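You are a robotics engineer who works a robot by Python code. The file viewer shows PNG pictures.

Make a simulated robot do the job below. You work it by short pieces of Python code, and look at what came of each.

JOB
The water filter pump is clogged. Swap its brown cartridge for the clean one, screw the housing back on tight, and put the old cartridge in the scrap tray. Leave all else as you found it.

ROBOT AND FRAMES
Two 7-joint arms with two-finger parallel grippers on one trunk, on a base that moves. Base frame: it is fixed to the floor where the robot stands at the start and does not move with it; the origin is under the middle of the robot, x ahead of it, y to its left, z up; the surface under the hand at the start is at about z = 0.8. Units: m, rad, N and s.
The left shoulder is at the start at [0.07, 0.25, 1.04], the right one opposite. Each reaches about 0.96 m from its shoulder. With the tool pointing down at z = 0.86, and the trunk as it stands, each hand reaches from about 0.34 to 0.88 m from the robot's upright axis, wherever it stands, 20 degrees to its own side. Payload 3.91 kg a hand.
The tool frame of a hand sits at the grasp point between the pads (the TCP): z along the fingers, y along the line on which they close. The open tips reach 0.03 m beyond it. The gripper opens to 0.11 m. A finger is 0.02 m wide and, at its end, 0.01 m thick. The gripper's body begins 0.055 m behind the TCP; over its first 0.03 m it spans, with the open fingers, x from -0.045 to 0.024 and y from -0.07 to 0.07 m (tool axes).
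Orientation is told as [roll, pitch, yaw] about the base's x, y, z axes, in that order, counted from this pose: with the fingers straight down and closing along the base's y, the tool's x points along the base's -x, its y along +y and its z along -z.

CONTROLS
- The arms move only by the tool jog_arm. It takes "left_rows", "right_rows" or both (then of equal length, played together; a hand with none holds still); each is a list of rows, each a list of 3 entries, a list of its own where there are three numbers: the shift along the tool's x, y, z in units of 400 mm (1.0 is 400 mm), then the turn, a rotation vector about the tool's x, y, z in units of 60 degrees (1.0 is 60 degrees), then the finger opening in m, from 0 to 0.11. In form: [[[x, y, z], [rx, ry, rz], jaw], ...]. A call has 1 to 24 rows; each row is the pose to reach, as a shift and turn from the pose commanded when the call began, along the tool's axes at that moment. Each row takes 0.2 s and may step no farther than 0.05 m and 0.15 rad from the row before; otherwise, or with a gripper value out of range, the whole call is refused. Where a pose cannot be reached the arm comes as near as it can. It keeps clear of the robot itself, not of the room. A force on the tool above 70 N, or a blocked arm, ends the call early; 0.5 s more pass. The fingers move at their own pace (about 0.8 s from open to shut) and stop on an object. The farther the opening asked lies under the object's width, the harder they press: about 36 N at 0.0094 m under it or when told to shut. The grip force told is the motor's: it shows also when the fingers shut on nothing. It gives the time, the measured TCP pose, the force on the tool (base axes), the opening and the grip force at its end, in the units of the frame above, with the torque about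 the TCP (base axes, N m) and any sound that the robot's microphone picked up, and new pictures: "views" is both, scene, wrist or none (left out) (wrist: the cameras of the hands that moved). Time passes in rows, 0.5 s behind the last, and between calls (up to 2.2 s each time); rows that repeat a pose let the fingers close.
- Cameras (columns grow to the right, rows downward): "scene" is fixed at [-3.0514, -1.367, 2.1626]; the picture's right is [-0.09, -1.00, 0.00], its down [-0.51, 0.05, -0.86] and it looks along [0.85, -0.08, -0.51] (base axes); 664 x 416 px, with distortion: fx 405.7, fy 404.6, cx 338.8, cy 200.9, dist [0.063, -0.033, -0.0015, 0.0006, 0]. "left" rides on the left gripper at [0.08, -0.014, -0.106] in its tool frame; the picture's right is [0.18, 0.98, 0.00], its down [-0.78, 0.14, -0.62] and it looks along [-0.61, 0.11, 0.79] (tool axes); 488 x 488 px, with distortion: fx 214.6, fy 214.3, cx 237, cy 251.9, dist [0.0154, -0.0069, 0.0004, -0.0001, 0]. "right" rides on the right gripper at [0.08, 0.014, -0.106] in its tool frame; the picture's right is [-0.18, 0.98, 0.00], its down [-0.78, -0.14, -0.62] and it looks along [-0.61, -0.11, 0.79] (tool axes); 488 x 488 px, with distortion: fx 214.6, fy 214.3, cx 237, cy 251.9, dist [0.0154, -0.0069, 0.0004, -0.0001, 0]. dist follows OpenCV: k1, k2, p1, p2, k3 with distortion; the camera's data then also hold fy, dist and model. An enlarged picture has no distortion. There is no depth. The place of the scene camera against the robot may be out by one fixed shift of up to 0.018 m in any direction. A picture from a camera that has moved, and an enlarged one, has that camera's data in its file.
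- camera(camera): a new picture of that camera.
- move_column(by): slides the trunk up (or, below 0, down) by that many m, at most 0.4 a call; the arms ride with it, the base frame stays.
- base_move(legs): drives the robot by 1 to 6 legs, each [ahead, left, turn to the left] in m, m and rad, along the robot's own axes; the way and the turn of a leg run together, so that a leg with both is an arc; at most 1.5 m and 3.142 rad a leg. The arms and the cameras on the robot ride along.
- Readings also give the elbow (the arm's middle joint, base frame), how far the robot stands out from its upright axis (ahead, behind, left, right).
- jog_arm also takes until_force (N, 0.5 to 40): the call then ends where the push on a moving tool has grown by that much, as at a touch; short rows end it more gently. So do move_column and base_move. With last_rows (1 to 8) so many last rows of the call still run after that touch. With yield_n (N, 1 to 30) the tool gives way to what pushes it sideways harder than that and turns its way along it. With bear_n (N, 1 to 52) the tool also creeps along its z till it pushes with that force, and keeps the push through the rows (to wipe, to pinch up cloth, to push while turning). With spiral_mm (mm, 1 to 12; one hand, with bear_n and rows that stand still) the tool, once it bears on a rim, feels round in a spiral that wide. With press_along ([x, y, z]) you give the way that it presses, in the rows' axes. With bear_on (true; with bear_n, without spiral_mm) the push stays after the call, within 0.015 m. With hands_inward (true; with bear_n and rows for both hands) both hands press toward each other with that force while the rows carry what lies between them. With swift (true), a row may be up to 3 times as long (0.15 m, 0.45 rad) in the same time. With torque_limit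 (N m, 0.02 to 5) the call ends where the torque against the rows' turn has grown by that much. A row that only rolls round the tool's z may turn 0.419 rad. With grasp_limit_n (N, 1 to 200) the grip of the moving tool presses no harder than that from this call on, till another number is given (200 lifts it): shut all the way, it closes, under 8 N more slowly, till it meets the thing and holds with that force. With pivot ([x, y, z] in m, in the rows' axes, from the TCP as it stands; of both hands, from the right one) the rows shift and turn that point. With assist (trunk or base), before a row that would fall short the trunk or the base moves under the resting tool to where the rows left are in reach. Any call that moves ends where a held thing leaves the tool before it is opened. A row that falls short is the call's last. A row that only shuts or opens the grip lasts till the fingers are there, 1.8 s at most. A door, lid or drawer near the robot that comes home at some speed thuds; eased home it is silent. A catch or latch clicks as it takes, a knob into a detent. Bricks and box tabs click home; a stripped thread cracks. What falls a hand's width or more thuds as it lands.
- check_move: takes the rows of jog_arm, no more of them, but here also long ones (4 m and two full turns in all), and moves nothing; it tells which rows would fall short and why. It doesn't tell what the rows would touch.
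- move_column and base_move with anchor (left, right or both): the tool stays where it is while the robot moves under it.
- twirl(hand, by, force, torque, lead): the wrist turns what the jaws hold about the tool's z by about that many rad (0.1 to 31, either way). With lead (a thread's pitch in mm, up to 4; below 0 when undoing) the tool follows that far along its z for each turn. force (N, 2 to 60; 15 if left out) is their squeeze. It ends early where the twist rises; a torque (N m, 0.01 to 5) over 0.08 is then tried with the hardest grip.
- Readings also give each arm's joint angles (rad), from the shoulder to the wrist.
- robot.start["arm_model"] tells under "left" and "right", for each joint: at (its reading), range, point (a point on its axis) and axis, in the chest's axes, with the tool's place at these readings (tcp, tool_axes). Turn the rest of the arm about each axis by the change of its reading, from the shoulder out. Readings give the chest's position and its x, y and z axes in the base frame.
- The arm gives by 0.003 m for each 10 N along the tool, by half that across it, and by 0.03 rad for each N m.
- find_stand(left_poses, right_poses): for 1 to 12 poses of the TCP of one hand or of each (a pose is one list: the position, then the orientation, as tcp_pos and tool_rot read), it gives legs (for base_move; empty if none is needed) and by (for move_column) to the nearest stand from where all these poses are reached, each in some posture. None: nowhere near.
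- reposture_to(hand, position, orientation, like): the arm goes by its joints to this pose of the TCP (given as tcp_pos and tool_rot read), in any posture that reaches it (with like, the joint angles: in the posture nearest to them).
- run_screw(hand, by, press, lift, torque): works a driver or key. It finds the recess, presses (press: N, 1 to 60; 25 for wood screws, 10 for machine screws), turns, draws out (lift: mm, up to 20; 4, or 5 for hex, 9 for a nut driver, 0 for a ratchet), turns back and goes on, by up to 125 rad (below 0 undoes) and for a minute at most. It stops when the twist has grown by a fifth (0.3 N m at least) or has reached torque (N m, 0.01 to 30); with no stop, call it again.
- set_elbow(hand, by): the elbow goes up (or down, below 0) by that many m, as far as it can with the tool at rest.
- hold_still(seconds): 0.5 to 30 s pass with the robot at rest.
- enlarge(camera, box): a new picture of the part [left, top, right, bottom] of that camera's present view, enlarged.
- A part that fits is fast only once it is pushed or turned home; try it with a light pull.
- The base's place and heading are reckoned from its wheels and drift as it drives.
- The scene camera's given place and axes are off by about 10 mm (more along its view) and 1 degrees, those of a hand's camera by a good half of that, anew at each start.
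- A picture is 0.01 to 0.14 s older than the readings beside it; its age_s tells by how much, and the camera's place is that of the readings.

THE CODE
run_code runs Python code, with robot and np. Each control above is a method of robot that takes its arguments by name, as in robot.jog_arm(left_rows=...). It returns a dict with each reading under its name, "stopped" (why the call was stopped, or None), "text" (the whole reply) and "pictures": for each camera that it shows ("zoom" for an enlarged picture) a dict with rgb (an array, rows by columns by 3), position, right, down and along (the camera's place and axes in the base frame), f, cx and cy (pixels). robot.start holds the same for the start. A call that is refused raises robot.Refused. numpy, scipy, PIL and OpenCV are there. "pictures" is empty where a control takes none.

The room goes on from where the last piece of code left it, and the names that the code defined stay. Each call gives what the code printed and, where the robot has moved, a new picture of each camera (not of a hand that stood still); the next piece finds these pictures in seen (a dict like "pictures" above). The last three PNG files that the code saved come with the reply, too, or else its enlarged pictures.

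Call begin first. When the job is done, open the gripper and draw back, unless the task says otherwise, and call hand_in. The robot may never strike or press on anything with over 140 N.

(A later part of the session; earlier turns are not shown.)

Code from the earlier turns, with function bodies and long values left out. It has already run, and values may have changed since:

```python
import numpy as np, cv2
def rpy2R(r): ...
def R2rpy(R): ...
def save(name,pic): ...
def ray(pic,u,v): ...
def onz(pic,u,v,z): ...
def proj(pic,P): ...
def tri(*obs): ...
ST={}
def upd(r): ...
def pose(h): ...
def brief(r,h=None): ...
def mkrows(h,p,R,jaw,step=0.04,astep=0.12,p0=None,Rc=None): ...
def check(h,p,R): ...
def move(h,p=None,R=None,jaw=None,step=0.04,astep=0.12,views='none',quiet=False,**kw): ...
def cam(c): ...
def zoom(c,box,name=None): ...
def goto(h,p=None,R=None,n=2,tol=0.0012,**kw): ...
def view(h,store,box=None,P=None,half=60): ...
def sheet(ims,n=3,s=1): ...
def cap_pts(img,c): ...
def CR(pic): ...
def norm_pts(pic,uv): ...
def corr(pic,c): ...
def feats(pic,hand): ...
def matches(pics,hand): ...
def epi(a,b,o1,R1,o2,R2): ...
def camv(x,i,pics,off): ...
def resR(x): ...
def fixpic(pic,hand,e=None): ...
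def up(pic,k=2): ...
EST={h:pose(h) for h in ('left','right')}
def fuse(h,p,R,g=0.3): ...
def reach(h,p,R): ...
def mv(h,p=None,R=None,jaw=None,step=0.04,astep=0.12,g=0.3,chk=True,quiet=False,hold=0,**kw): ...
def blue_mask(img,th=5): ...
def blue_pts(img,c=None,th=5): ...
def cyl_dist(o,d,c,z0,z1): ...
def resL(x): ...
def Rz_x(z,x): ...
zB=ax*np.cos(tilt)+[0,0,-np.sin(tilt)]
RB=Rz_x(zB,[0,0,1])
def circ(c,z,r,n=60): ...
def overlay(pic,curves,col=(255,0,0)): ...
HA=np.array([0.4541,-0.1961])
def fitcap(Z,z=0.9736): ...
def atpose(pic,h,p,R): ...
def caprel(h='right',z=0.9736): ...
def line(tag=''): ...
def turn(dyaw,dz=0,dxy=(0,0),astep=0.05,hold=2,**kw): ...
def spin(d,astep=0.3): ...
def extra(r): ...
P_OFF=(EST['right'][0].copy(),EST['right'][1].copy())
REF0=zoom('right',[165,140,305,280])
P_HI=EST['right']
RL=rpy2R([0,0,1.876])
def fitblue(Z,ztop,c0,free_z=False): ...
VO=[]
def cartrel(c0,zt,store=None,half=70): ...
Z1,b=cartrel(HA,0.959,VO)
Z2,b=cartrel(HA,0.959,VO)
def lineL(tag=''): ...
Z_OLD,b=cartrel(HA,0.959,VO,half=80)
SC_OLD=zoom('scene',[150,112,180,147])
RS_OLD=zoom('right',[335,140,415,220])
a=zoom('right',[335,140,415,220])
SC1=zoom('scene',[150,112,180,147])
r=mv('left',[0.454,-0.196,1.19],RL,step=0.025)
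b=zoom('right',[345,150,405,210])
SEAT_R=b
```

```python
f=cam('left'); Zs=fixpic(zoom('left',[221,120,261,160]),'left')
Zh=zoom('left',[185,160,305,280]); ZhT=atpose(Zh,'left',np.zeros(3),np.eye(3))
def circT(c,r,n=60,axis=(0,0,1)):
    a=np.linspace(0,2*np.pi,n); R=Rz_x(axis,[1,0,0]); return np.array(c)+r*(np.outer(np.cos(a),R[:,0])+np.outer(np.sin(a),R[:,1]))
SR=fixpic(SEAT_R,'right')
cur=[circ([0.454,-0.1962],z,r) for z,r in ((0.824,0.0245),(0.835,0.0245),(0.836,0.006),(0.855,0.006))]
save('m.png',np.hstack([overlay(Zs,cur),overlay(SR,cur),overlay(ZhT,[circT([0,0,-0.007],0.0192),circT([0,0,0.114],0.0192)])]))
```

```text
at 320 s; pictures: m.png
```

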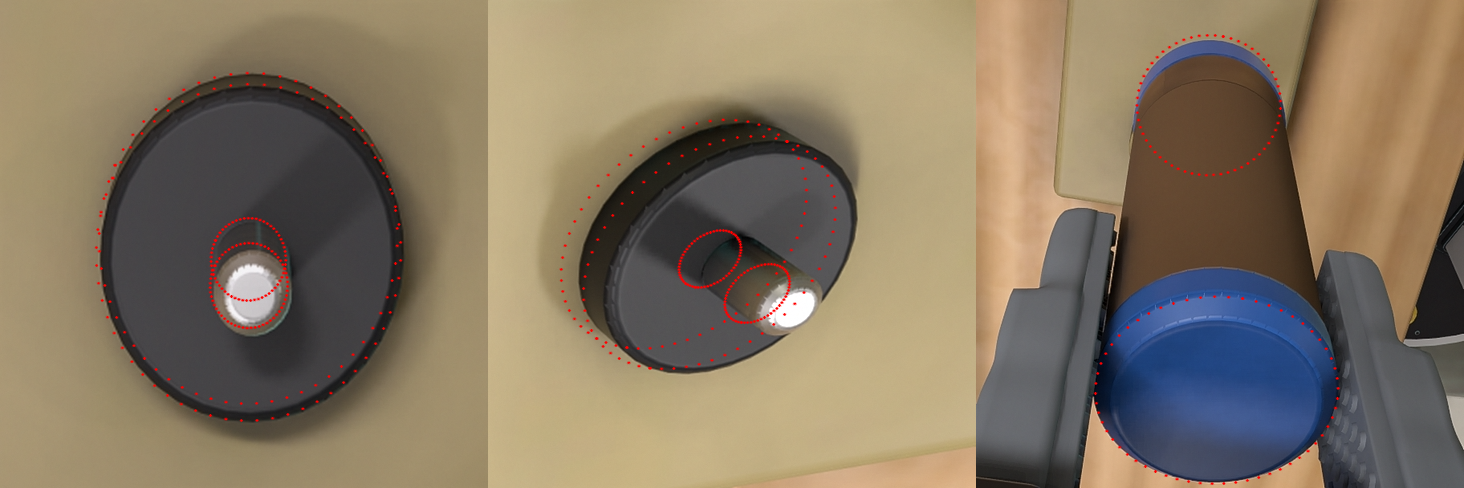

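```python
print('spigot top',tri((Zs,252,295),(SR,303,309)))
PEG=np.array([0.5303,0.6991])
RP=rpy2R([0,0,1.5])
mv('left',[0.50,0.20,1.19],RL,step=0.03)
mv('left',[PEG[0],PEG[1],1.15],RP,step=0.03)
mv('left',[PEG[0],PEG[1],1.01],RP,step=0.02)
V=[];view('left',V,P=np.r_[PEG,0.86],half=45)
Z=atpose(V[0]['zoom'],'left',*EST['left']); Zo=fixpic(V[0]['zoom'],'left')
p,R=EST['left']
cur=[circ(PEG,0.8247,0.005),circ(PEG,0.806,0.006),circT([0,0,0.109],0.0192)@R.T+p]
save('m.png',np.hstack([overlay(Z,cur),overlay(Zo,cur[:2])]))
```

```text
spigot top (array([ 0.4533, -0.1968,  0.8665]), [0.0009, 0.0009])
left pos [0.4994, 0.198, 1.189] rot [-0.002, -0.001, 1.874] F [1.0, -0.1, -1.3] T [-0.01, 0.0, 0.02] open 0.0385 gf 20.9 elb [0.3527, 0.5296, 1.2838] q [1.738, 0.817, -1.365, 1.991, -1.33, 1.817, -0.052]
left pos [0.529, 0.702, 1.1496] rot [-0.004, 0.0, 1.497] F [-0.3, -0.2, -2.4] T [-0.03, 0.0, 0.0] open 0.0385 gf 21.5 elb [0.1733, 0.6353, 1.247] q [1.595, 1.36, -1.318, 1.25, -1.656, 1.831, -1.766]
left pos [0.5302, 0.6992, 1.0088] rot [-0.002, 0.001, 1.497] F [0.5, 0.4, -1.7] T [0.02, 0.0, -0.01] open 0.0385 gf 20.7 elb [0.1604, 0.6392, 1.2188] q [1.34, 1.384, -1.384, 1.283, -1.6, 1.517, -1.749]
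at 330 s; pictures: scene, left, m.png
```

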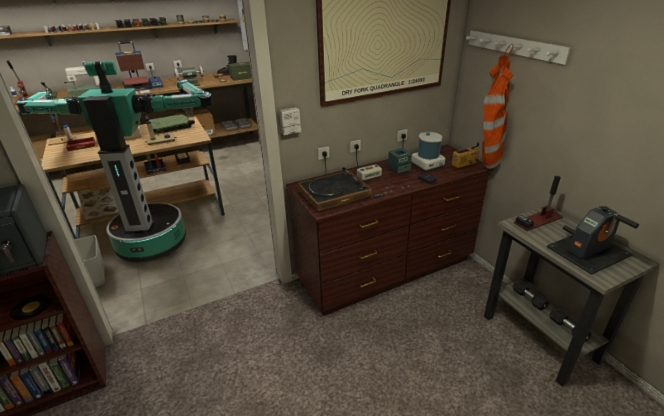

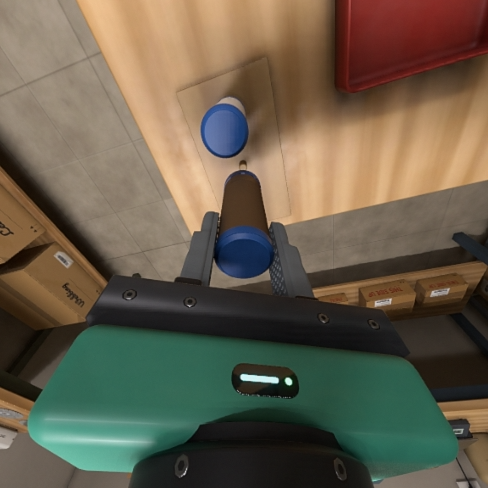

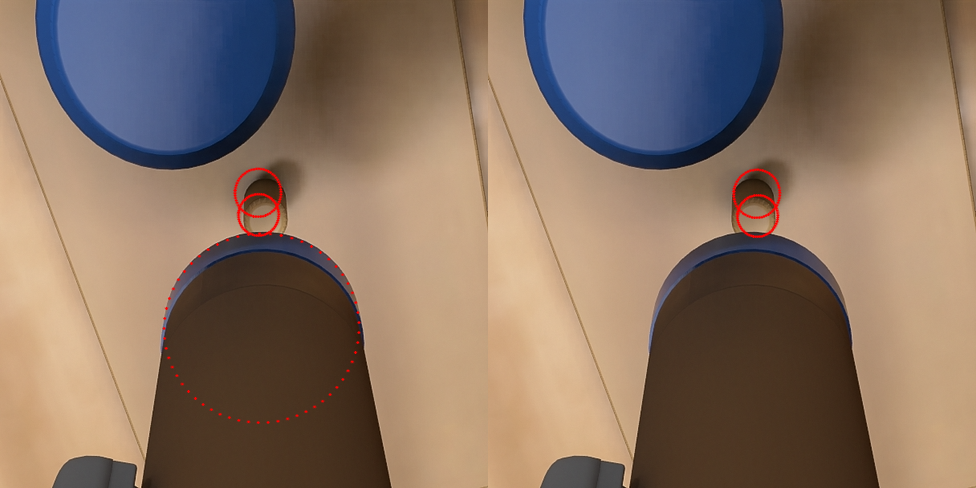

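```python
p,R=EST['left']; tgt=np.r_[PEG,0]+R[:,1]*0.0008
mv('left',[tgt[0],tgt[1],0.95],RP,step=0.012,g=0)
r=mv('left',[tgt[0],tgt[1],0.912],RP,step=0.002,g=0,until_force=3,chk=False); lineL(); extra(r)
r=upd(robot.hold_still(seconds=0.7)); lineL()
zoom('scene',[50,115,100,155],'m2.png');zoom('left',[185,110,305,230],'m.png')
```

```text
left pos [0.5306, 0.6988, 0.9518] rot [0.0, 0.0, 1.506] F [-0.3, -0.1, -2.2] T [0.0, 0.01, 0.02] open 0.0385 gf 21.1 elb [0.1689, 0.6353, 1.214] q [1.262, 1.36, -1.443, 1.248, -1.576, 1.381, -1.751]
left pos [0.5291, 0.6987, 0.9196] rot [0.0, 0.0, 1.506] F [0.9, -0.2, -2.2] T [-0.02, -0.01, -0.03] open 0.0385 gf 20.9 elb [0.1709, 0.6346, 1.2049] q [1.206, 1.344, -1.456, 1.229, -1.566, 1.314, -1.756]
STOPPED: stopped in row 19 (left hand): the force on the tool changed by as much as was asked; the commanded pose now lies on the row's line, as far along as the tool got
 L [0.5291, 0.6987, 0.9196] [0.0, 0.0, 1.506] F [0.9, -0.2, -2.2] T [-0.02, -0.01, -0.03] op 0.0385 gf 20.9 EST [0.5291 0.6987 0.9196]
   >> stopped in row 19 (left hand): the force on the tool changed by as much as was asked; the commanded pose now lies on the row's line, as far along as the tool got
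 L [0.529, 0.6987, 0.9196] [0.0, 0.0, 1.506] F [0.3, 0.4, -2.1] T [0.01, 0.07, -0.01] op 0.0385 gf 21.2 EST [0.5291 0.6987 0.9196]
at 337 s; pictures: scene, left, m2.png, m.png
```

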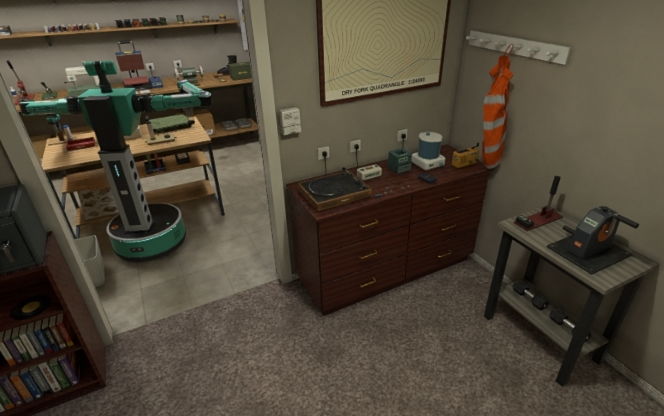

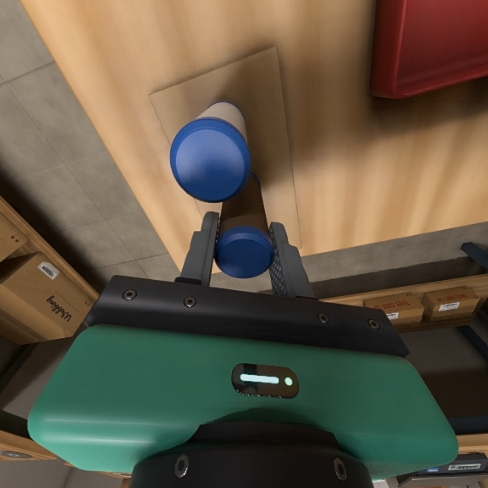

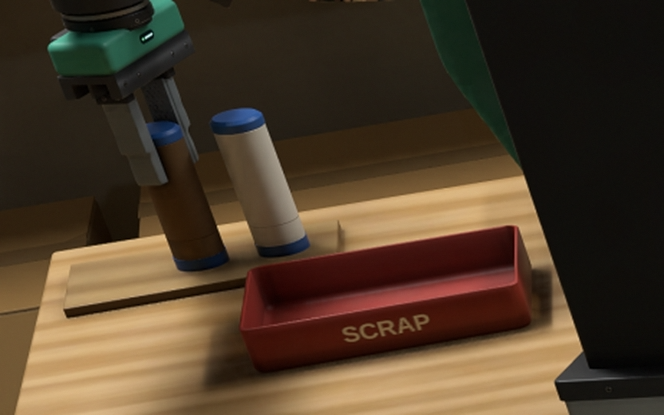

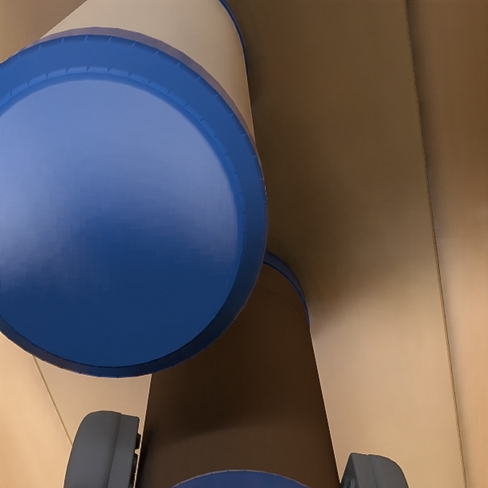

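```python
mv('left',EST['left'][0]-[0,0,0.001],g=0,chk=False,hold=2,quiet=True); lineL()
mv('left',jaw=0.06,g=0,chk=False,hold=2,quiet=True); lineL()
mv('left',EST['left'][0]+[0,0,0.08],step=0.015)
CC=np.array([0.5532,0.6436])
mv('left',[CC[0],CC[1],1.0],RL,step=0.02)
VC=[]
Z1,b=cartrel(CC,0.9265,VC)
mv('left',[b[0],b[1],0.953],RL,step=0.01,until_force=5)
Z2,b=cartrel(CC,0.9265,VC)
save('m.png',np.hstack([Z1['rgb'],Z2['rgb']]))
```

```text
L [0.5295, 0.6984, 0.9195] [0.0, -0.002, 1.506] F [-1.2, 1.3, 3.1] T [0.03, 0.04, 0.01] op 0.0385 gf 21.0 EST [0.5291 0.6987 0.9186]
 L [0.5295, 0.6982, 0.9193] [0.001, 0.001, 1.506] F [-0.2, 0.4, -0.5] T [0.01, -0.02, 0.03] op 0.0605 gf 0.1 EST [0.5291 0.6987 0.9186]
left pos [0.5289, 0.6992, 0.9995] rot [0.001, 0.001, 1.506] F [0.6, -0.5, 0.4] T [-0.03, 0.01, 0.0] open 0.0605 gf 0.0 elb [0.1604, 0.6415, 1.2217] q [1.309, 1.386, -1.379, 1.279, -1.597, 1.492, -1.745]
left pos [0.5528, 0.642, 0.9986] rot [-0.001, 0.004, 1.871] F [0.4, -0.5, -0.4] T [0.02, 0.02, 0.04] open 0.0605 gf 0.0 elb [0.1786, 0.6344, 1.2172] q [1.304, 1.335, -1.365, 1.37, -1.618, 1.501, -1.241]
free z [0.5531 0.6435 0.9289] fixed z [0.5525 0.6445 0.0195] rel [-0.0005  0.0014] own [0.5546 0.6432 0.0193]
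left pos [0.5529, 0.6456, 0.9521] rot [0.001, 0.004, 1.871] F [1.2, -0.3, 0.5] T [-0.02, -0.01, -0.01] open 0.0605 gf 0.0 elb [0.1869, 0.6319, 1.2054] q [1.23, 1.314, -1.384, 1.335, -1.618, 1.407, -1.255]
free z [0.5524 0.6426 0.9268] fixed z [0.5523 0.6428 0.0192] rel [-0.0003 -0.0021] own [0.5532 0.6444 0.0194]
at 346 s; pictures: scene, left, m.png
```

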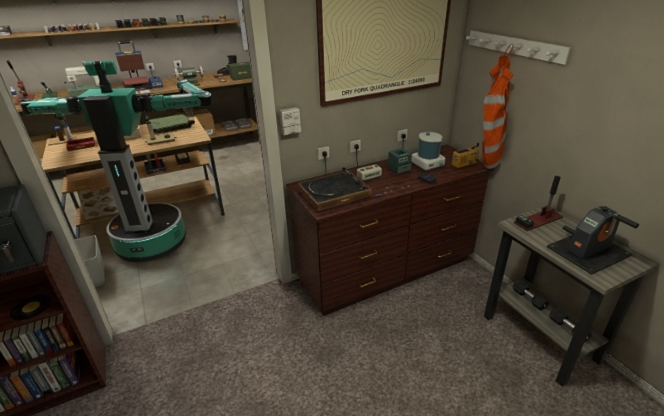

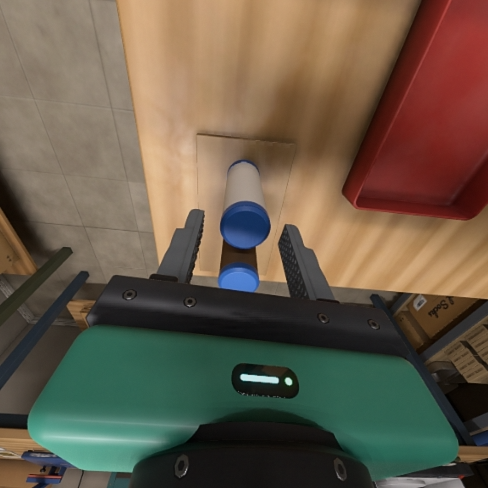

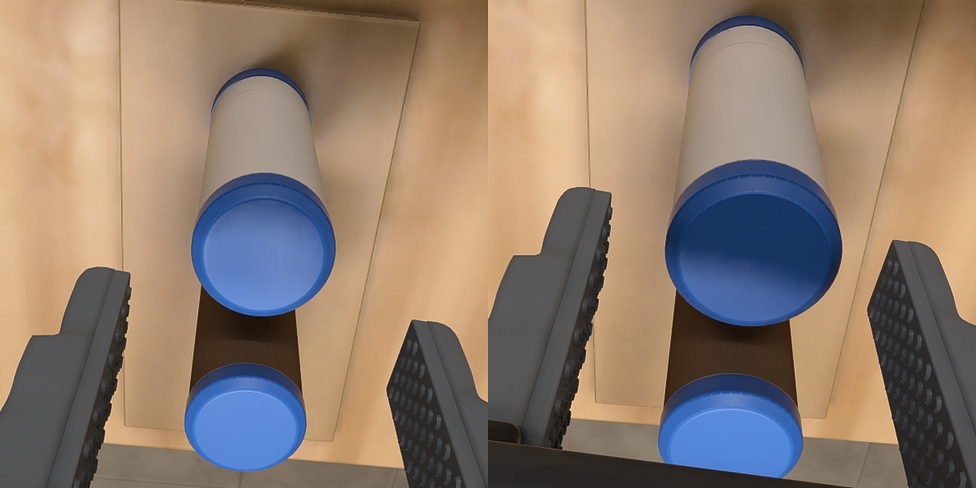

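```python
r=mv('left',[0.5525,0.6433,0.9195],RL,step=0.008,until_force=5,g=0)
mv('left',jaw=0.0,grasp_limit_n=8,hold=3,g=0,chk=False,quiet=True); lineL('light')
mv('left',jaw=0.0,grasp_limit_n=20,hold=3,g=0,chk=False,quiet=True); lineL('firm')
r=mv('left',EST['left'][0]+[0,0,0.035],step=0.005,g=0,chk=False,until_force=8); extra(r)
if not r['stopped']:
    mv('left',[0.55,0.64,1.15],RL,step=0.025)
    Zn=zoom('left',[185,160,305,280]); ZnT=atpose(Zn,'left',np.zeros(3),np.eye(3))
    cur=[circT([0,0,-0.007],0.0192),circT([0,0,0.109],0.0192)]
    save('m.png',np.hstack([overlay(ZhT,cur),overlay(ZnT,cur)]))
```

```text
left pos [0.5532, 0.6428, 0.9199] rot [0.001, 0.004, 1.871] F [0.1, 0.3, 0.2] T [-0.03, 0.02, -0.02] open 0.0605 gf 0.1 elb [0.1889, 0.6284, 1.1956] q [1.178, 1.297, -1.4, 1.318, -1.618, 1.34, -1.253]
light L [0.5533, 0.6424, 0.9198] [0.004, -0.003, 1.872] F [0.4, 0.4, 0.4] T [0.03, 0.01, 0.01] op 0.0384 gf 8.3 EST [0.5525 0.6433 0.9195]
firm L [0.5535, 0.6428, 0.9199] [0.006, -0.001, 1.87] F [0.8, -0.4, 0.2] T [0.01, -0.05, -0.02] op 0.0381 gf 21.1 EST [0.5525 0.6433 0.9195]
left pos [0.5568, 0.6426, 0.9544] rot [0.006, -0.003, 1.872] F [0.2, 0.7, -2.0] T [0.0, 0.01, 0.0] open 0.0381 gf 21.1 elb [0.1884, 0.6281, 1.2074] q [1.281, 1.311, -1.44, 1.337, -1.609, 1.412, -1.246]
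left pos [0.5511, 0.6414, 1.1518] rot [0.006, -0.001, 1.872] F [0.3, 0.4, -1.2] T [0.01, 0.01, 0.01] open 0.0381 gf 20.8 elb [0.1896, 0.6298, 1.2468] q [1.541, 1.314, -1.264, 1.354, -1.641, 1.845, -1.239]
at 356 s; pictures: scene, left, m.png
```

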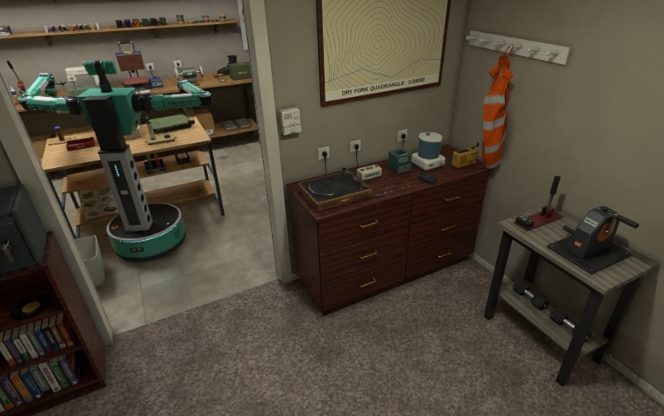

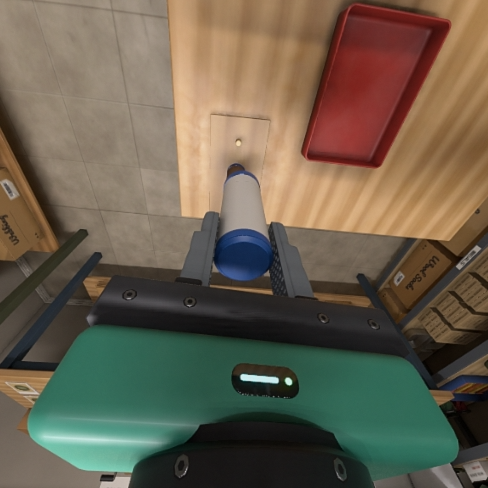

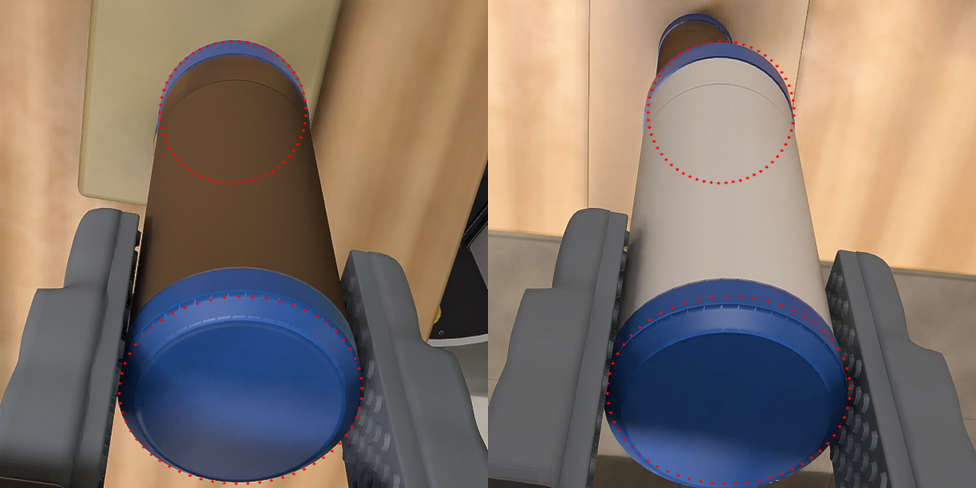

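```python
mv('left',[0.50,0.20,1.19],RL,step=0.03)
mv('left',[0.4535,-0.197,1.19],RL,step=0.03)
mv('left',[0.4535,-0.197,1.06],RL,step=0.02)
r=upd(robot.hold_still(seconds=0.5))
Zq=zoom('left',[213,135,273,195]); p,R=EST['left']; Z=atpose(Zq,'left',p,R)
SP=np.array([0.4537,-0.1965])
cur=[circ(SP,0.841,0.0245),circ(SP,0.864,0.005),circT([-0.0007,-0.0006,0.109],0.0192)@R.T+p]
save('m.png',np.hstack([overlay(Z,cur),overlay(fixpic(Zq,'left'),cur[:2])])); print(p)
```

```text
left pos [0.5, 0.1996, 1.1887] rot [-0.002, -0.003, 1.873] F [0.0, -0.6, -1.9] T [-0.02, 0.04, 0.03] open 0.0381 gf 21.0 elb [0.3514, 0.5311, 1.2963] q [1.749, 0.819, -1.403, 1.998, -1.337, 1.789, -0.054]
  reset EST; miss [ 0.0043 -0.002  -0.0028]
left pos [0.4578, -0.199, 1.1872] rot [-0.002, -0.003, 1.873] F [0.0, 0.5, -1.9] T [-0.04, -0.02, -0.01] open 0.0381 gf 21.4 elb [0.4538, 0.1704, 1.3341] q [1.801, -0.148, -1.449, 1.445, -1.358, 1.684, 0.351]
left pos [0.4502, -0.1966, 1.0604] rot [0.001, 0.001, 1.88] F [0.1, 0.5, -2.0] T [0.01, 0.02, -0.02] open 0.0381 gf 20.8 elb [0.4641, 0.1774, 1.2667] q [1.641, -0.134, -1.607, 1.538, -1.504, 1.522, 0.41]
[ 0.4525 -0.1969  1.0601]
at 366 s; pictures: scene, left, m.png
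```

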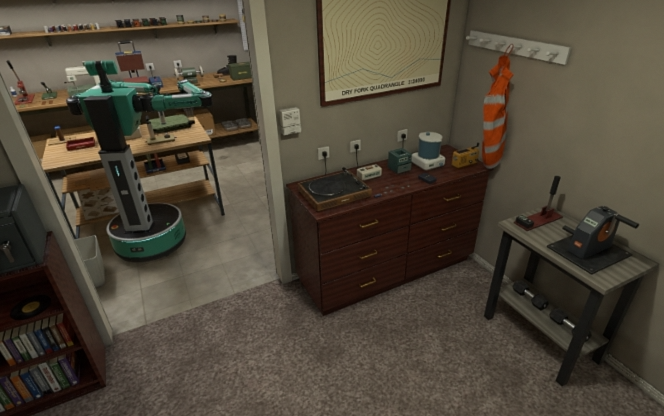

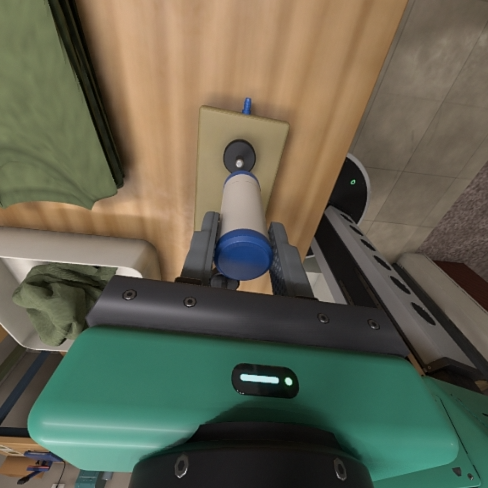

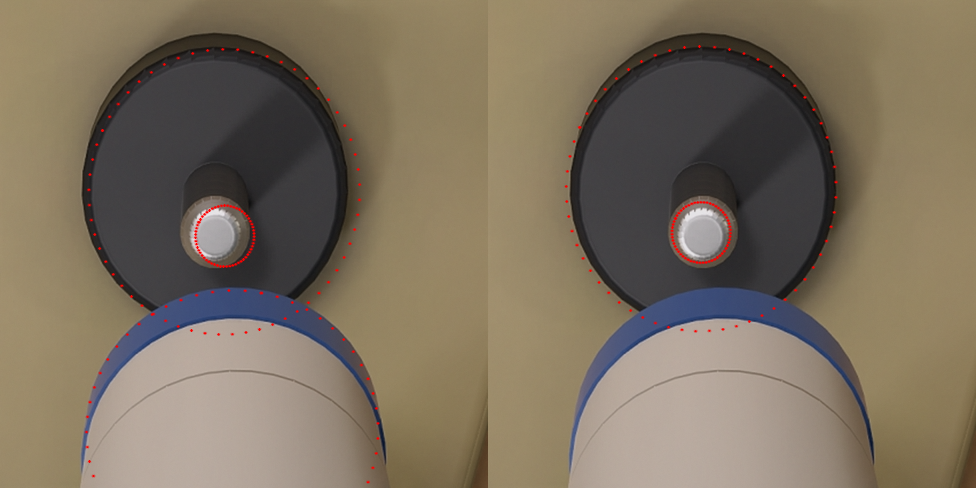

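```python
sp=onz(Z,214.5,236,0.864); print(sp)
bot=np.array([-0.0003,-0.0002,0.109])
tgt=sp-RL@bot; print(tgt)
mv('left',[tgt[0],tgt[1],0.985],RL,step=0.012,g=0,hold=2)
p,R=EST['left']
Zq=zoom('left',[213,145,273,205]); Z=atpose(Zq,'left',p,R)
cur=[circ(sp,0.841,0.0242),circT(bot,0.0192)@R.T+p]
Zr=fixpic(zoom('right',[345,150,425,230]),'right')
save('m.png',np.hstack([overlay(Z,cur),overlay(Zr,[circ(SP,0.841,0.0242),circ(SP,0.864,0.005),circ(SP,0.876,0.0192)])])); zoom('scene',[155,122,175,142],'m2.png')
```

```text
[ 0.4552 -0.1957  0.864 ]
[ 0.4551 -0.196   0.973 ]
left pos [0.4547, -0.1962, 0.9855] rot [0.001, 0.001, 1.88] F [0.3, 0.3, -1.1] T [-0.02, 0.0, -0.03] open 0.0381 gf 21.3 elb [0.4628, 0.1758, 1.226] q [1.543, -0.141, -1.707, 1.513, -1.595, 1.433, 0.4]
at 368 s; pictures: scene, left, m.png, m2.png
```

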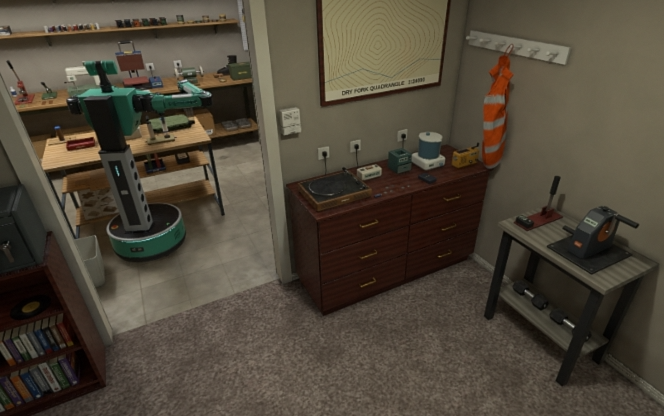

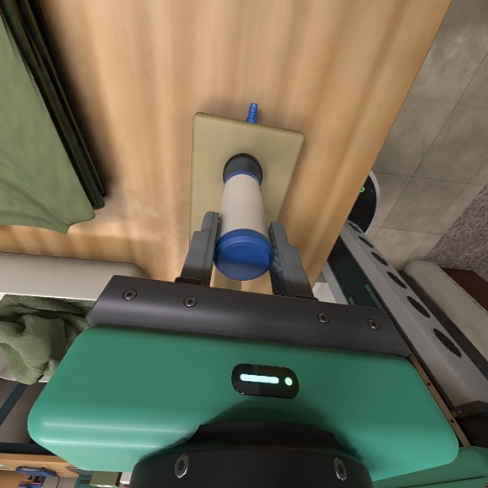

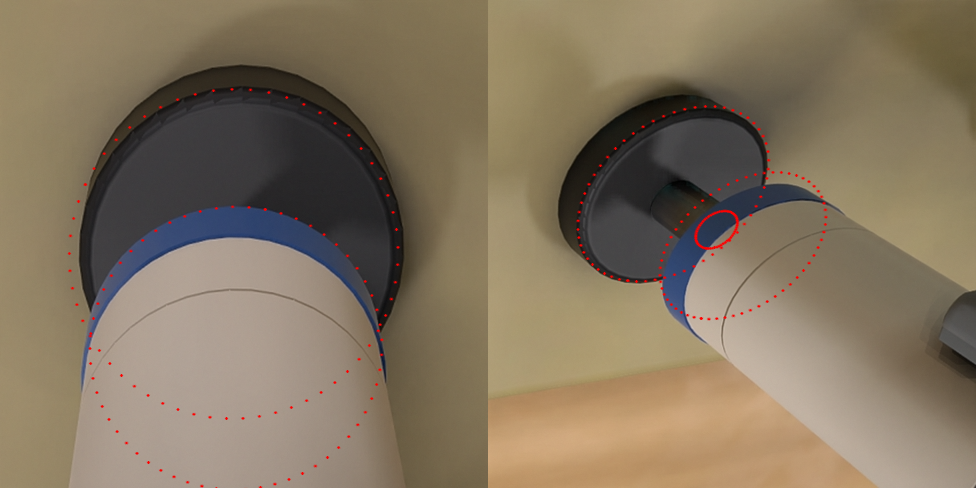

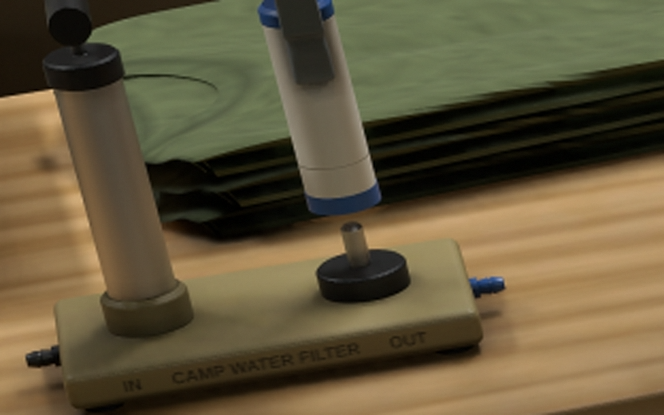

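```python
p,R=EST['left']; t=p+R[:,1]*0.001
mv('left',t,g=0,hold=1,chk=False,quiet=True)
r=mv('left',[t[0],t[1],0.944],step=0.002,g=0,until_force=3,chk=False); lineL()
r=upd(robot.hold_still(seconds=0.7)); lineL()
save('m.png',np.hstack([RS_OLD['rgb'],zoom('right',[335,140,415,220])['rgb']])); save('m2.png',np.hstack([SC_OLD['rgb'],zoom('scene',[150,112,180,147])['rgb']]))
```

```text
left pos [0.4516, -0.1971, 0.9515] rot [0.001, 0.001, 1.88] F [-0.3, -0.6, -1.5] T [-0.01, -0.04, 0.02] open 0.0381 gf 21.1 elb [0.4606, 0.1725, 1.209] q [1.496, -0.148, -1.752, 1.499, -1.637, 1.391, 0.4]
STOPPED: stopped in row 20 (left hand): the force on the tool changed by as much as was asked; the commanded pose now lies on the row's line, as far along as the tool got
 L [0.4516, -0.1971, 0.9515] [0.001, 0.001, 1.88] F [-0.3, -0.6, -1.5] T [-0.01, -0.04, 0.02] op 0.0381 gf 21.1 EST [ 0.4516 -0.1971  0.9515]
 L [0.4512, -0.197, 0.9512] [-0.002, 0.003, 1.881] F [2.2, 0.0, -1.3] T [-0.03, -0.1, -0.02] op 0.0381 gf 21.4 EST [ 0.4516 -0.1971  0.9515]
at 373 s; pictures: scene, left, m.png, m2.png
```

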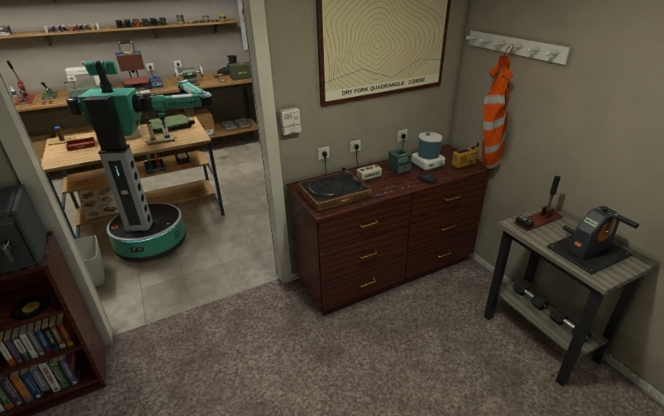

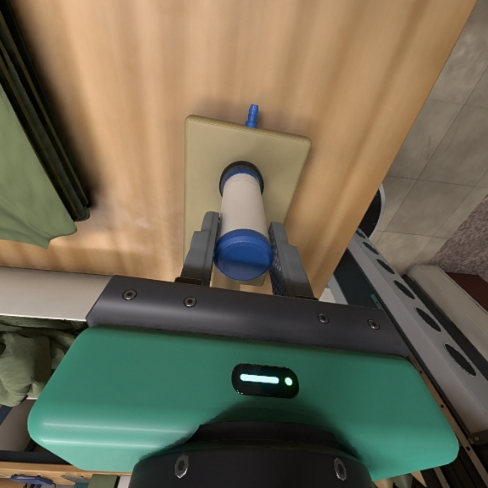

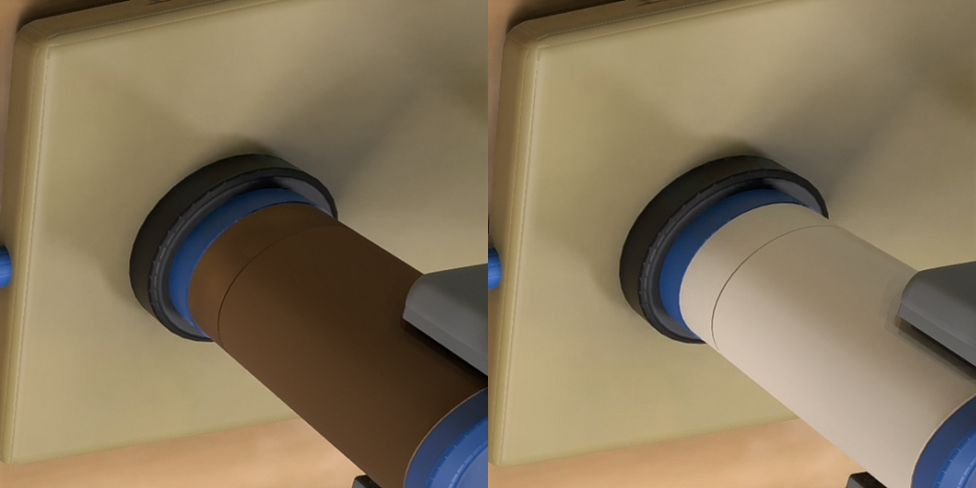

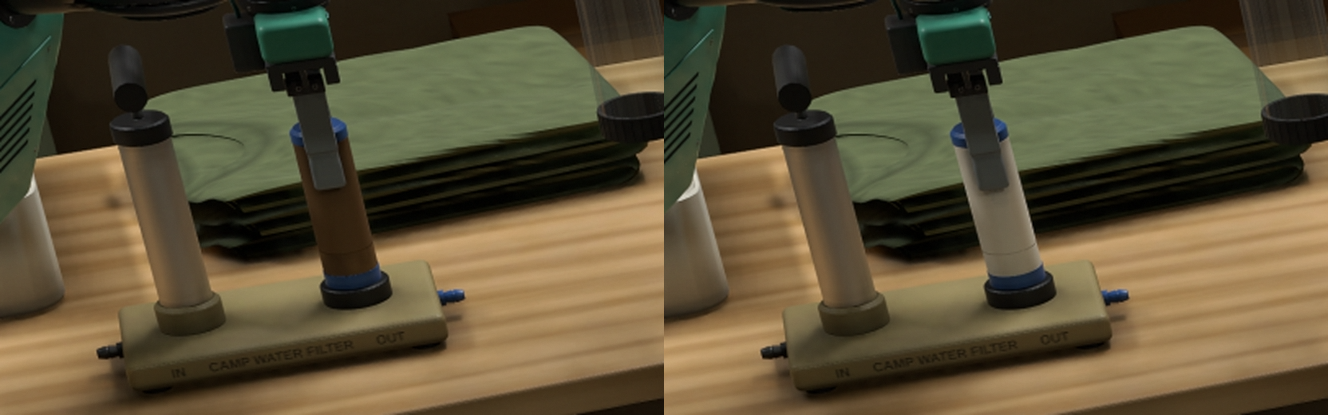

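```python
for dz in (0.0015,0.0015):
    r=mv('left',EST['left'][0]+[0.0003,0,-dz],g=0,chk=False,hold=3,quiet=True); lineL(); extra(r)
mv('left',EST['left'][0]+[0,0,0.002],g=0,chk=False,hold=2,quiet=True); lineL()
mv('left',jaw=0.07,g=0,chk=False,hold=2,quiet=True); lineL()
mv('left',[0.4535,-0.1965,1.03],RL,step=0.015)
VN=[]; Zc,b=cartrel(HA,0.959,VN)
save('m.png',np.hstack([Zc['rgb'],RS_OLD['rgb'],zoom('right',[335,140,415,220])['rgb']]))
mv('left',[0.4535,-0.196,1.13],RL,step=0.03)
```

```text
L [0.4516, -0.1972, 0.9511] [0.0, 0.001, 1.881] F [0.7, -0.2, 3.6] T [0.09, -0.02, -0.01] op 0.0381 gf 21.4 EST [ 0.4519 -0.1971  0.95  ]
 L [0.4517, -0.1974, 0.951] [0.0, 0.0, 1.881] F [0.0, -0.7, 7.0] T [0.1, 0.05, -0.03] op 0.0381 gf 21.6 EST [ 0.4522 -0.1971  0.9485]
 L [0.4518, -0.1975, 0.951] [0.0, 0.0, 1.881] F [-0.8, -0.4, 4.8] T [0.08, 0.08, 0.02] op 0.0381 gf 21.1 EST [ 0.4522 -0.1971  0.9505]
 L [0.452, -0.1974, 0.9511] [0.002, -0.001, 1.881] F [0.1, -1.0, 0.0] T [0.0, -0.02, 0.03] op 0.0703 gf 0.0 EST [ 0.4522 -0.1971  0.9505]
left pos [0.4535, -0.195, 1.0287] rot [0.002, -0.001, 1.881] F [0.4, 1.2, 0.7] T [0.01, 0.05, 0.0] open 0.0703 gf 0.1 elb [0.4644, 0.1755, 1.2509] q [1.597, -0.134, -1.651, 1.527, -1.541, 1.485, 0.398]
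free z [ 0.4524 -0.1975  0.9594] fixed z [ 0.4523 -0.1974  0.0192] rel [-0.0012 -0.0013] own [ 0.4527 -0.1981  0.0191]
left pos [0.4537, -0.1954, 1.1301] rot [-0.002, 0.002, 1.872] F [0.1, 0.2, 0.7] T [0.04, -0.02, 0.01] open 0.0703 gf 0.0 elb [0.4579, 0.1784, 1.3064] q [1.73, -0.134, -1.522, 1.51, -1.422, 1.606, 0.38]
at 381 s; pictures: scene, left, m.png
```

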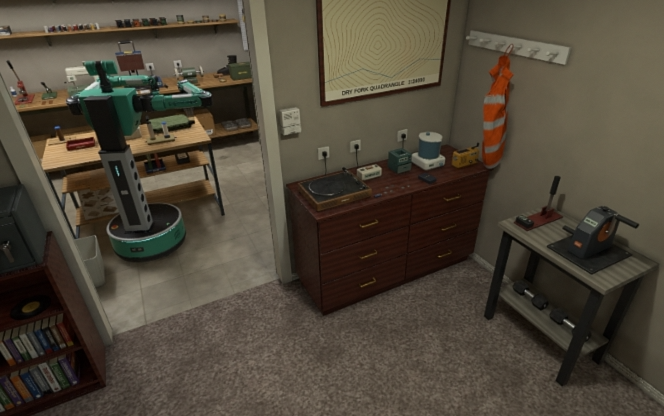

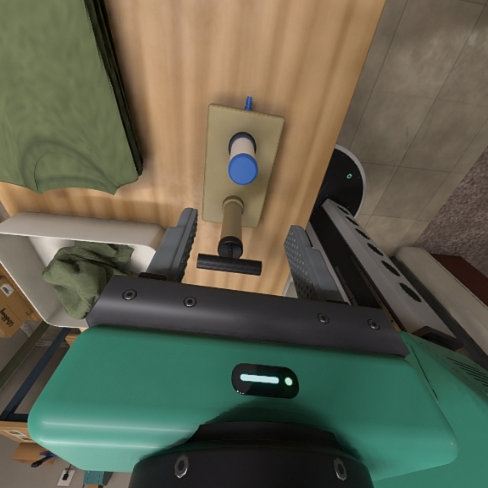

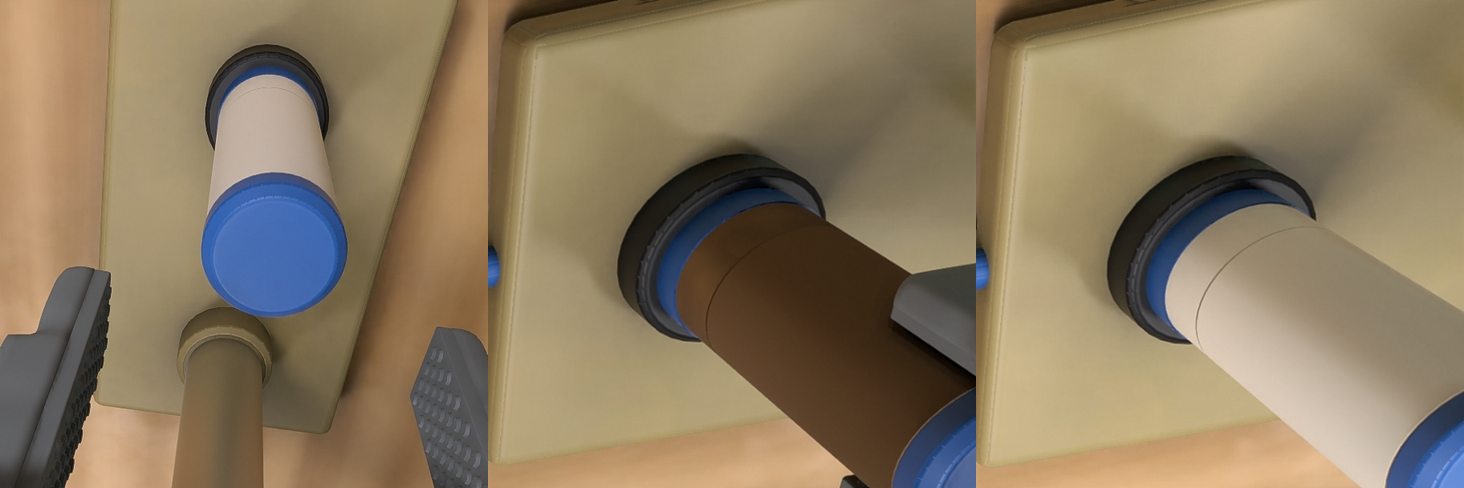

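```python
mv('left',[0.45,0.03,1.13],RL,step=0.03)
mv('left',[0.40,0.05,1.08],RB)
pB2=np.array([0.4172,-0.0880,0.885])
mv('left',pB2-zB*0.10,RB,step=0.03)
r=mv('left',pB2,RB,step=0.01,until_force=6)
if not r['stopped']:
    r=mv('left',jaw=0.0,grasp_limit_n=8,hold=3,g=0,chk=False,quiet=True); lineL()
    r=upd(robot.hold_still(seconds=1)); lineL()
```

```text
left pos [0.4506, 0.0296, 1.1316] rot [-0.002, 0.003, 1.872] F [0.2, -1.0, 0.5] T [0.02, -0.01, 0.0] open 0.0703 gf 0.0 elb [0.436, 0.4004, 1.2951] q [1.71, 0.438, -1.494, 2.028, -1.403, 1.635, 0.33]
left pos [0.401, 0.0502, 1.0776] rot [0.004, 1.214, 1.876] F [-0.8, 0.2, 0.1] T [0.0, 0.01, -0.04] open 0.0703 gf 0.0 elb [0.2591, 0.5837, 1.1302] q [1.012, 1.026, -1.332, 2.47, -2.229, 0.438, 0.307]
left pos [0.3898, 0.0035, 0.9193] rot [0.007, 1.214, 1.88] F [-0.1, -1.2, 0.2] T [-0.02, -0.06, -0.04] open 0.0703 gf 0.1 elb [0.2257, 0.53, 0.9984] q [0.56, 0.819, -1.295, 2.232, -2.524, 0.358, 0.138]
left pos [0.4177, -0.0883, 0.8851] rot [-0.008, 1.223, 1.866] F [-0.8, 0.2, 0.5] T [-0.03, 0.02, -0.01] open 0.0703 gf 0.1 elb [0.2514, 0.4342, 0.9376] q [0.513, 0.532, -1.258, 2.019, -2.557, 0.428, 0.065]
 L [0.4169, -0.0889, 0.8843] [0.002, 1.221, 1.879] F [-3.1, -2.8, 0.4] T [-0.05, 0.04, -0.03] op 0.0362 gf 6.9 EST [ 0.4173 -0.0881  0.885 ]
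 L [0.4169, -0.0889, 0.8843] [0.002, 1.221, 1.879] F [-3.4, -1.3, -0.1] T [0.0, -0.07, 0.0] op 0.0362 gf 6.8 EST [ 0.4173 -0.0881  0.885 ]
at 397 s; pictures: scene, left
```

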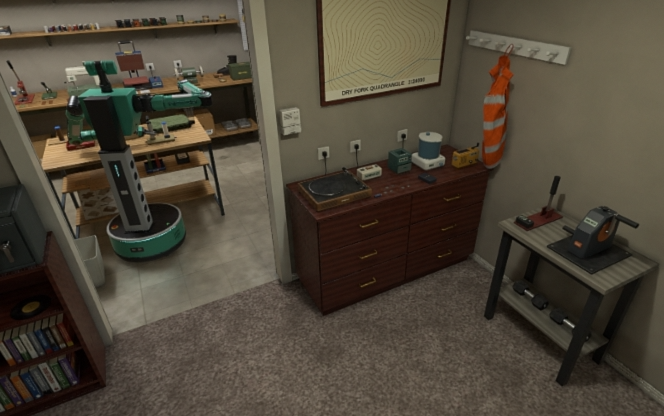

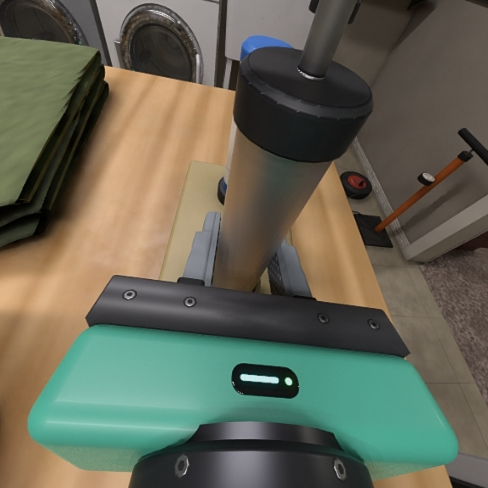

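```python
mv('left',EST['left'][0]-0.0005*np.array([0.954,0.3,0]),grasp_limit_n=14,hold=3,g=0,chk=False,quiet=True); lineL()
mv('right',[0.45,-0.43,1.144],P_OFF[1],step=0.025,astep=0.08,g=0)
mv('right',P_HI[0],P_OFF[1],step=0.025,g=0,hold=2)
a=zoom('right',[165,140,305,280]); 
p,R=EST['right']; Z=atpose(zoom('right',[186,110,286,210]),'right',p,R)
c0=P_OFF[0][:2]
save('m.png',np.hstack([REF0['rgb'],a['rgb'],overlay(Z,[circ(c0,0.959,0.0192),circ(c0,0.841,0.0242),circ(c0,p[2]-0.143,0.029)])]))
zoom('scene',[145,105,185,150],'m2.png')
```

```text
L [0.4169, -0.0889, 0.8843] [0.002, 1.22, 1.879] F [-0.2, -0.4, 2.7] T [0.04, -0.06, 0.17] op 0.0359 gf 13.9 EST [ 0.4169 -0.0882  0.885 ]
right pos [0.4477, -0.4297, 1.1447] rot [0.006, 0.003, -1.294] F [0.7, 0.7, -1.3] T [0.01, -0.01, 0.0] open 0.0563 gf 21.9 elb [0.1548, -0.6419, 1.2434] q [1.506, 1.407, -1.227, 2.08, -1.442, 1.812, -1.159]
right pos [0.4484, -0.1969, 1.147] rot [0.004, 0.003, -1.293] F [0.1, -0.7, -1.2] T [-0.03, 0.03, 0.01] open 0.0563 gf 21.3 elb [0.3454, -0.5427, 1.2568] q [1.614, 0.867, -1.319, 2.183, -1.384, 1.78, -0.511]
at 404 s; pictures: scene, right, m.png, m2.png
```

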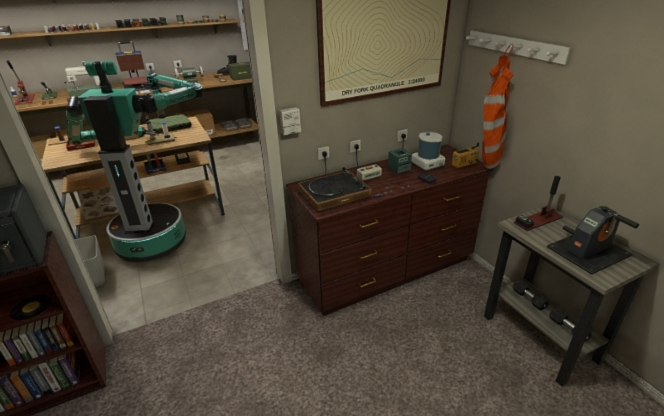

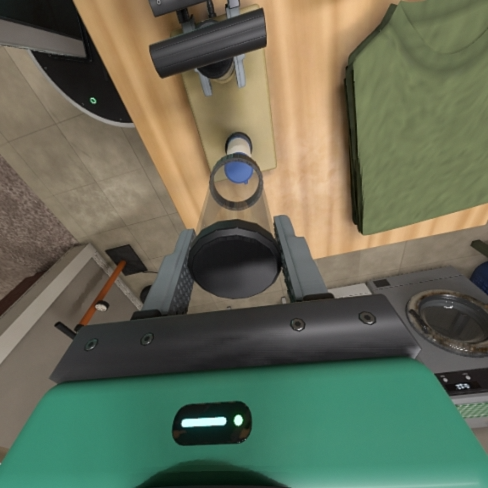

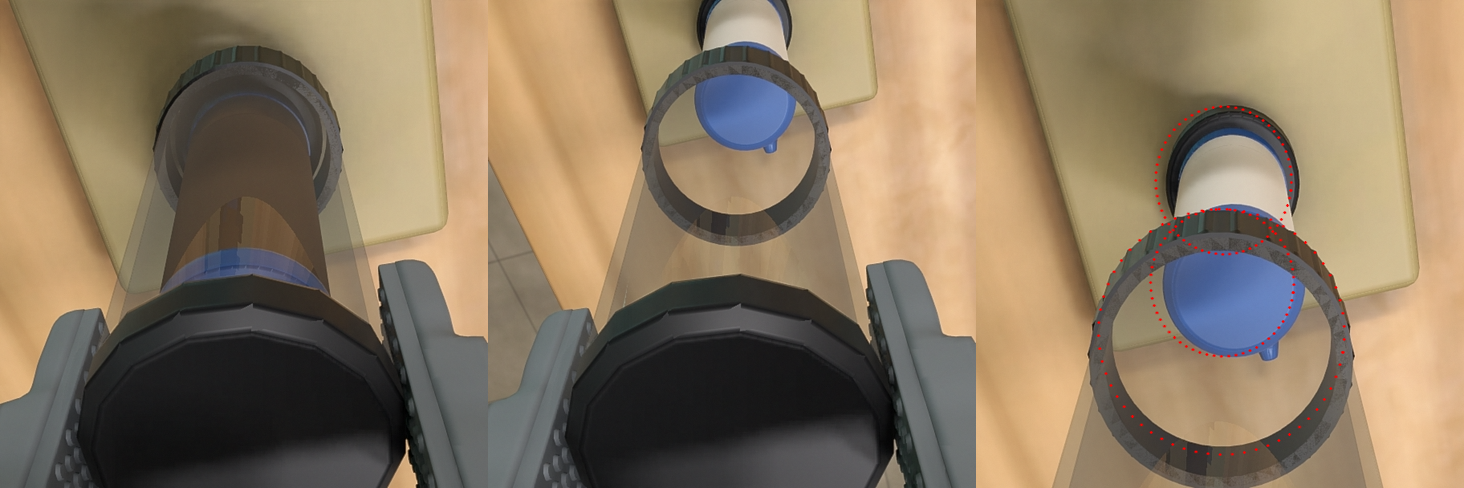

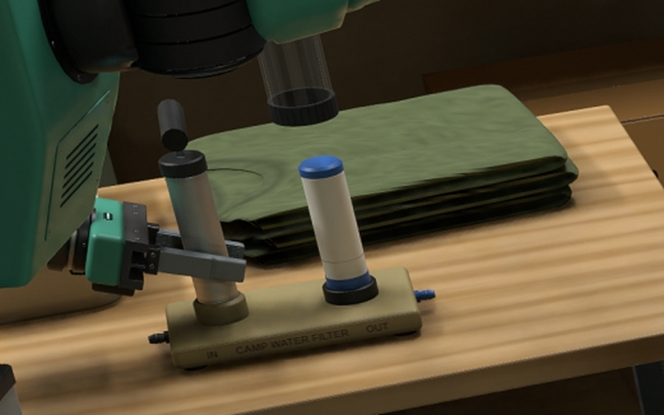

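```python
p,R=EST['right']
mv('right',p+R[:,1]*0.003+[0,0,-0.025],step=0.01,g=0,hold=2)
p,R=EST['right']; Z=atpose(zoom('right',[196,120,276,200]),'right',p,R)
c0=p[:2]
save('m.png',overlay(Z,[circ(c0,0.959-0.002,0.0192),circ(c0,0.841-0.002,0.0242),circ(c0,p[2]-0.143,0.029)]))
zoom('scene',[155,112,180,142],'m2.png')
print(ST['robot x, y, heading'],ST['chest position'],ST['chest axes'])
```

```text
right pos [0.454, -0.1941, 1.1211] rot [0.004, 0.003, -1.293] F [0.2, 0.3, -0.9] T [-0.01, -0.02, -0.02] open 0.0563 gf 21.6 elb [0.3437, -0.5442, 1.2442] q [1.569, 0.867, -1.344, 2.185, -1.445, 1.749, -0.522]
[-0.0003, -0.0016, -0.003] [0.0031, -0.0012, 1.237] [[1.0, 0.0, -0.0031], [0.0, 1.0, 0.0009], [0.0031, -0.0009, 1.0]]
at 406 s; pictures: scene, right, m.png, m2.png
```

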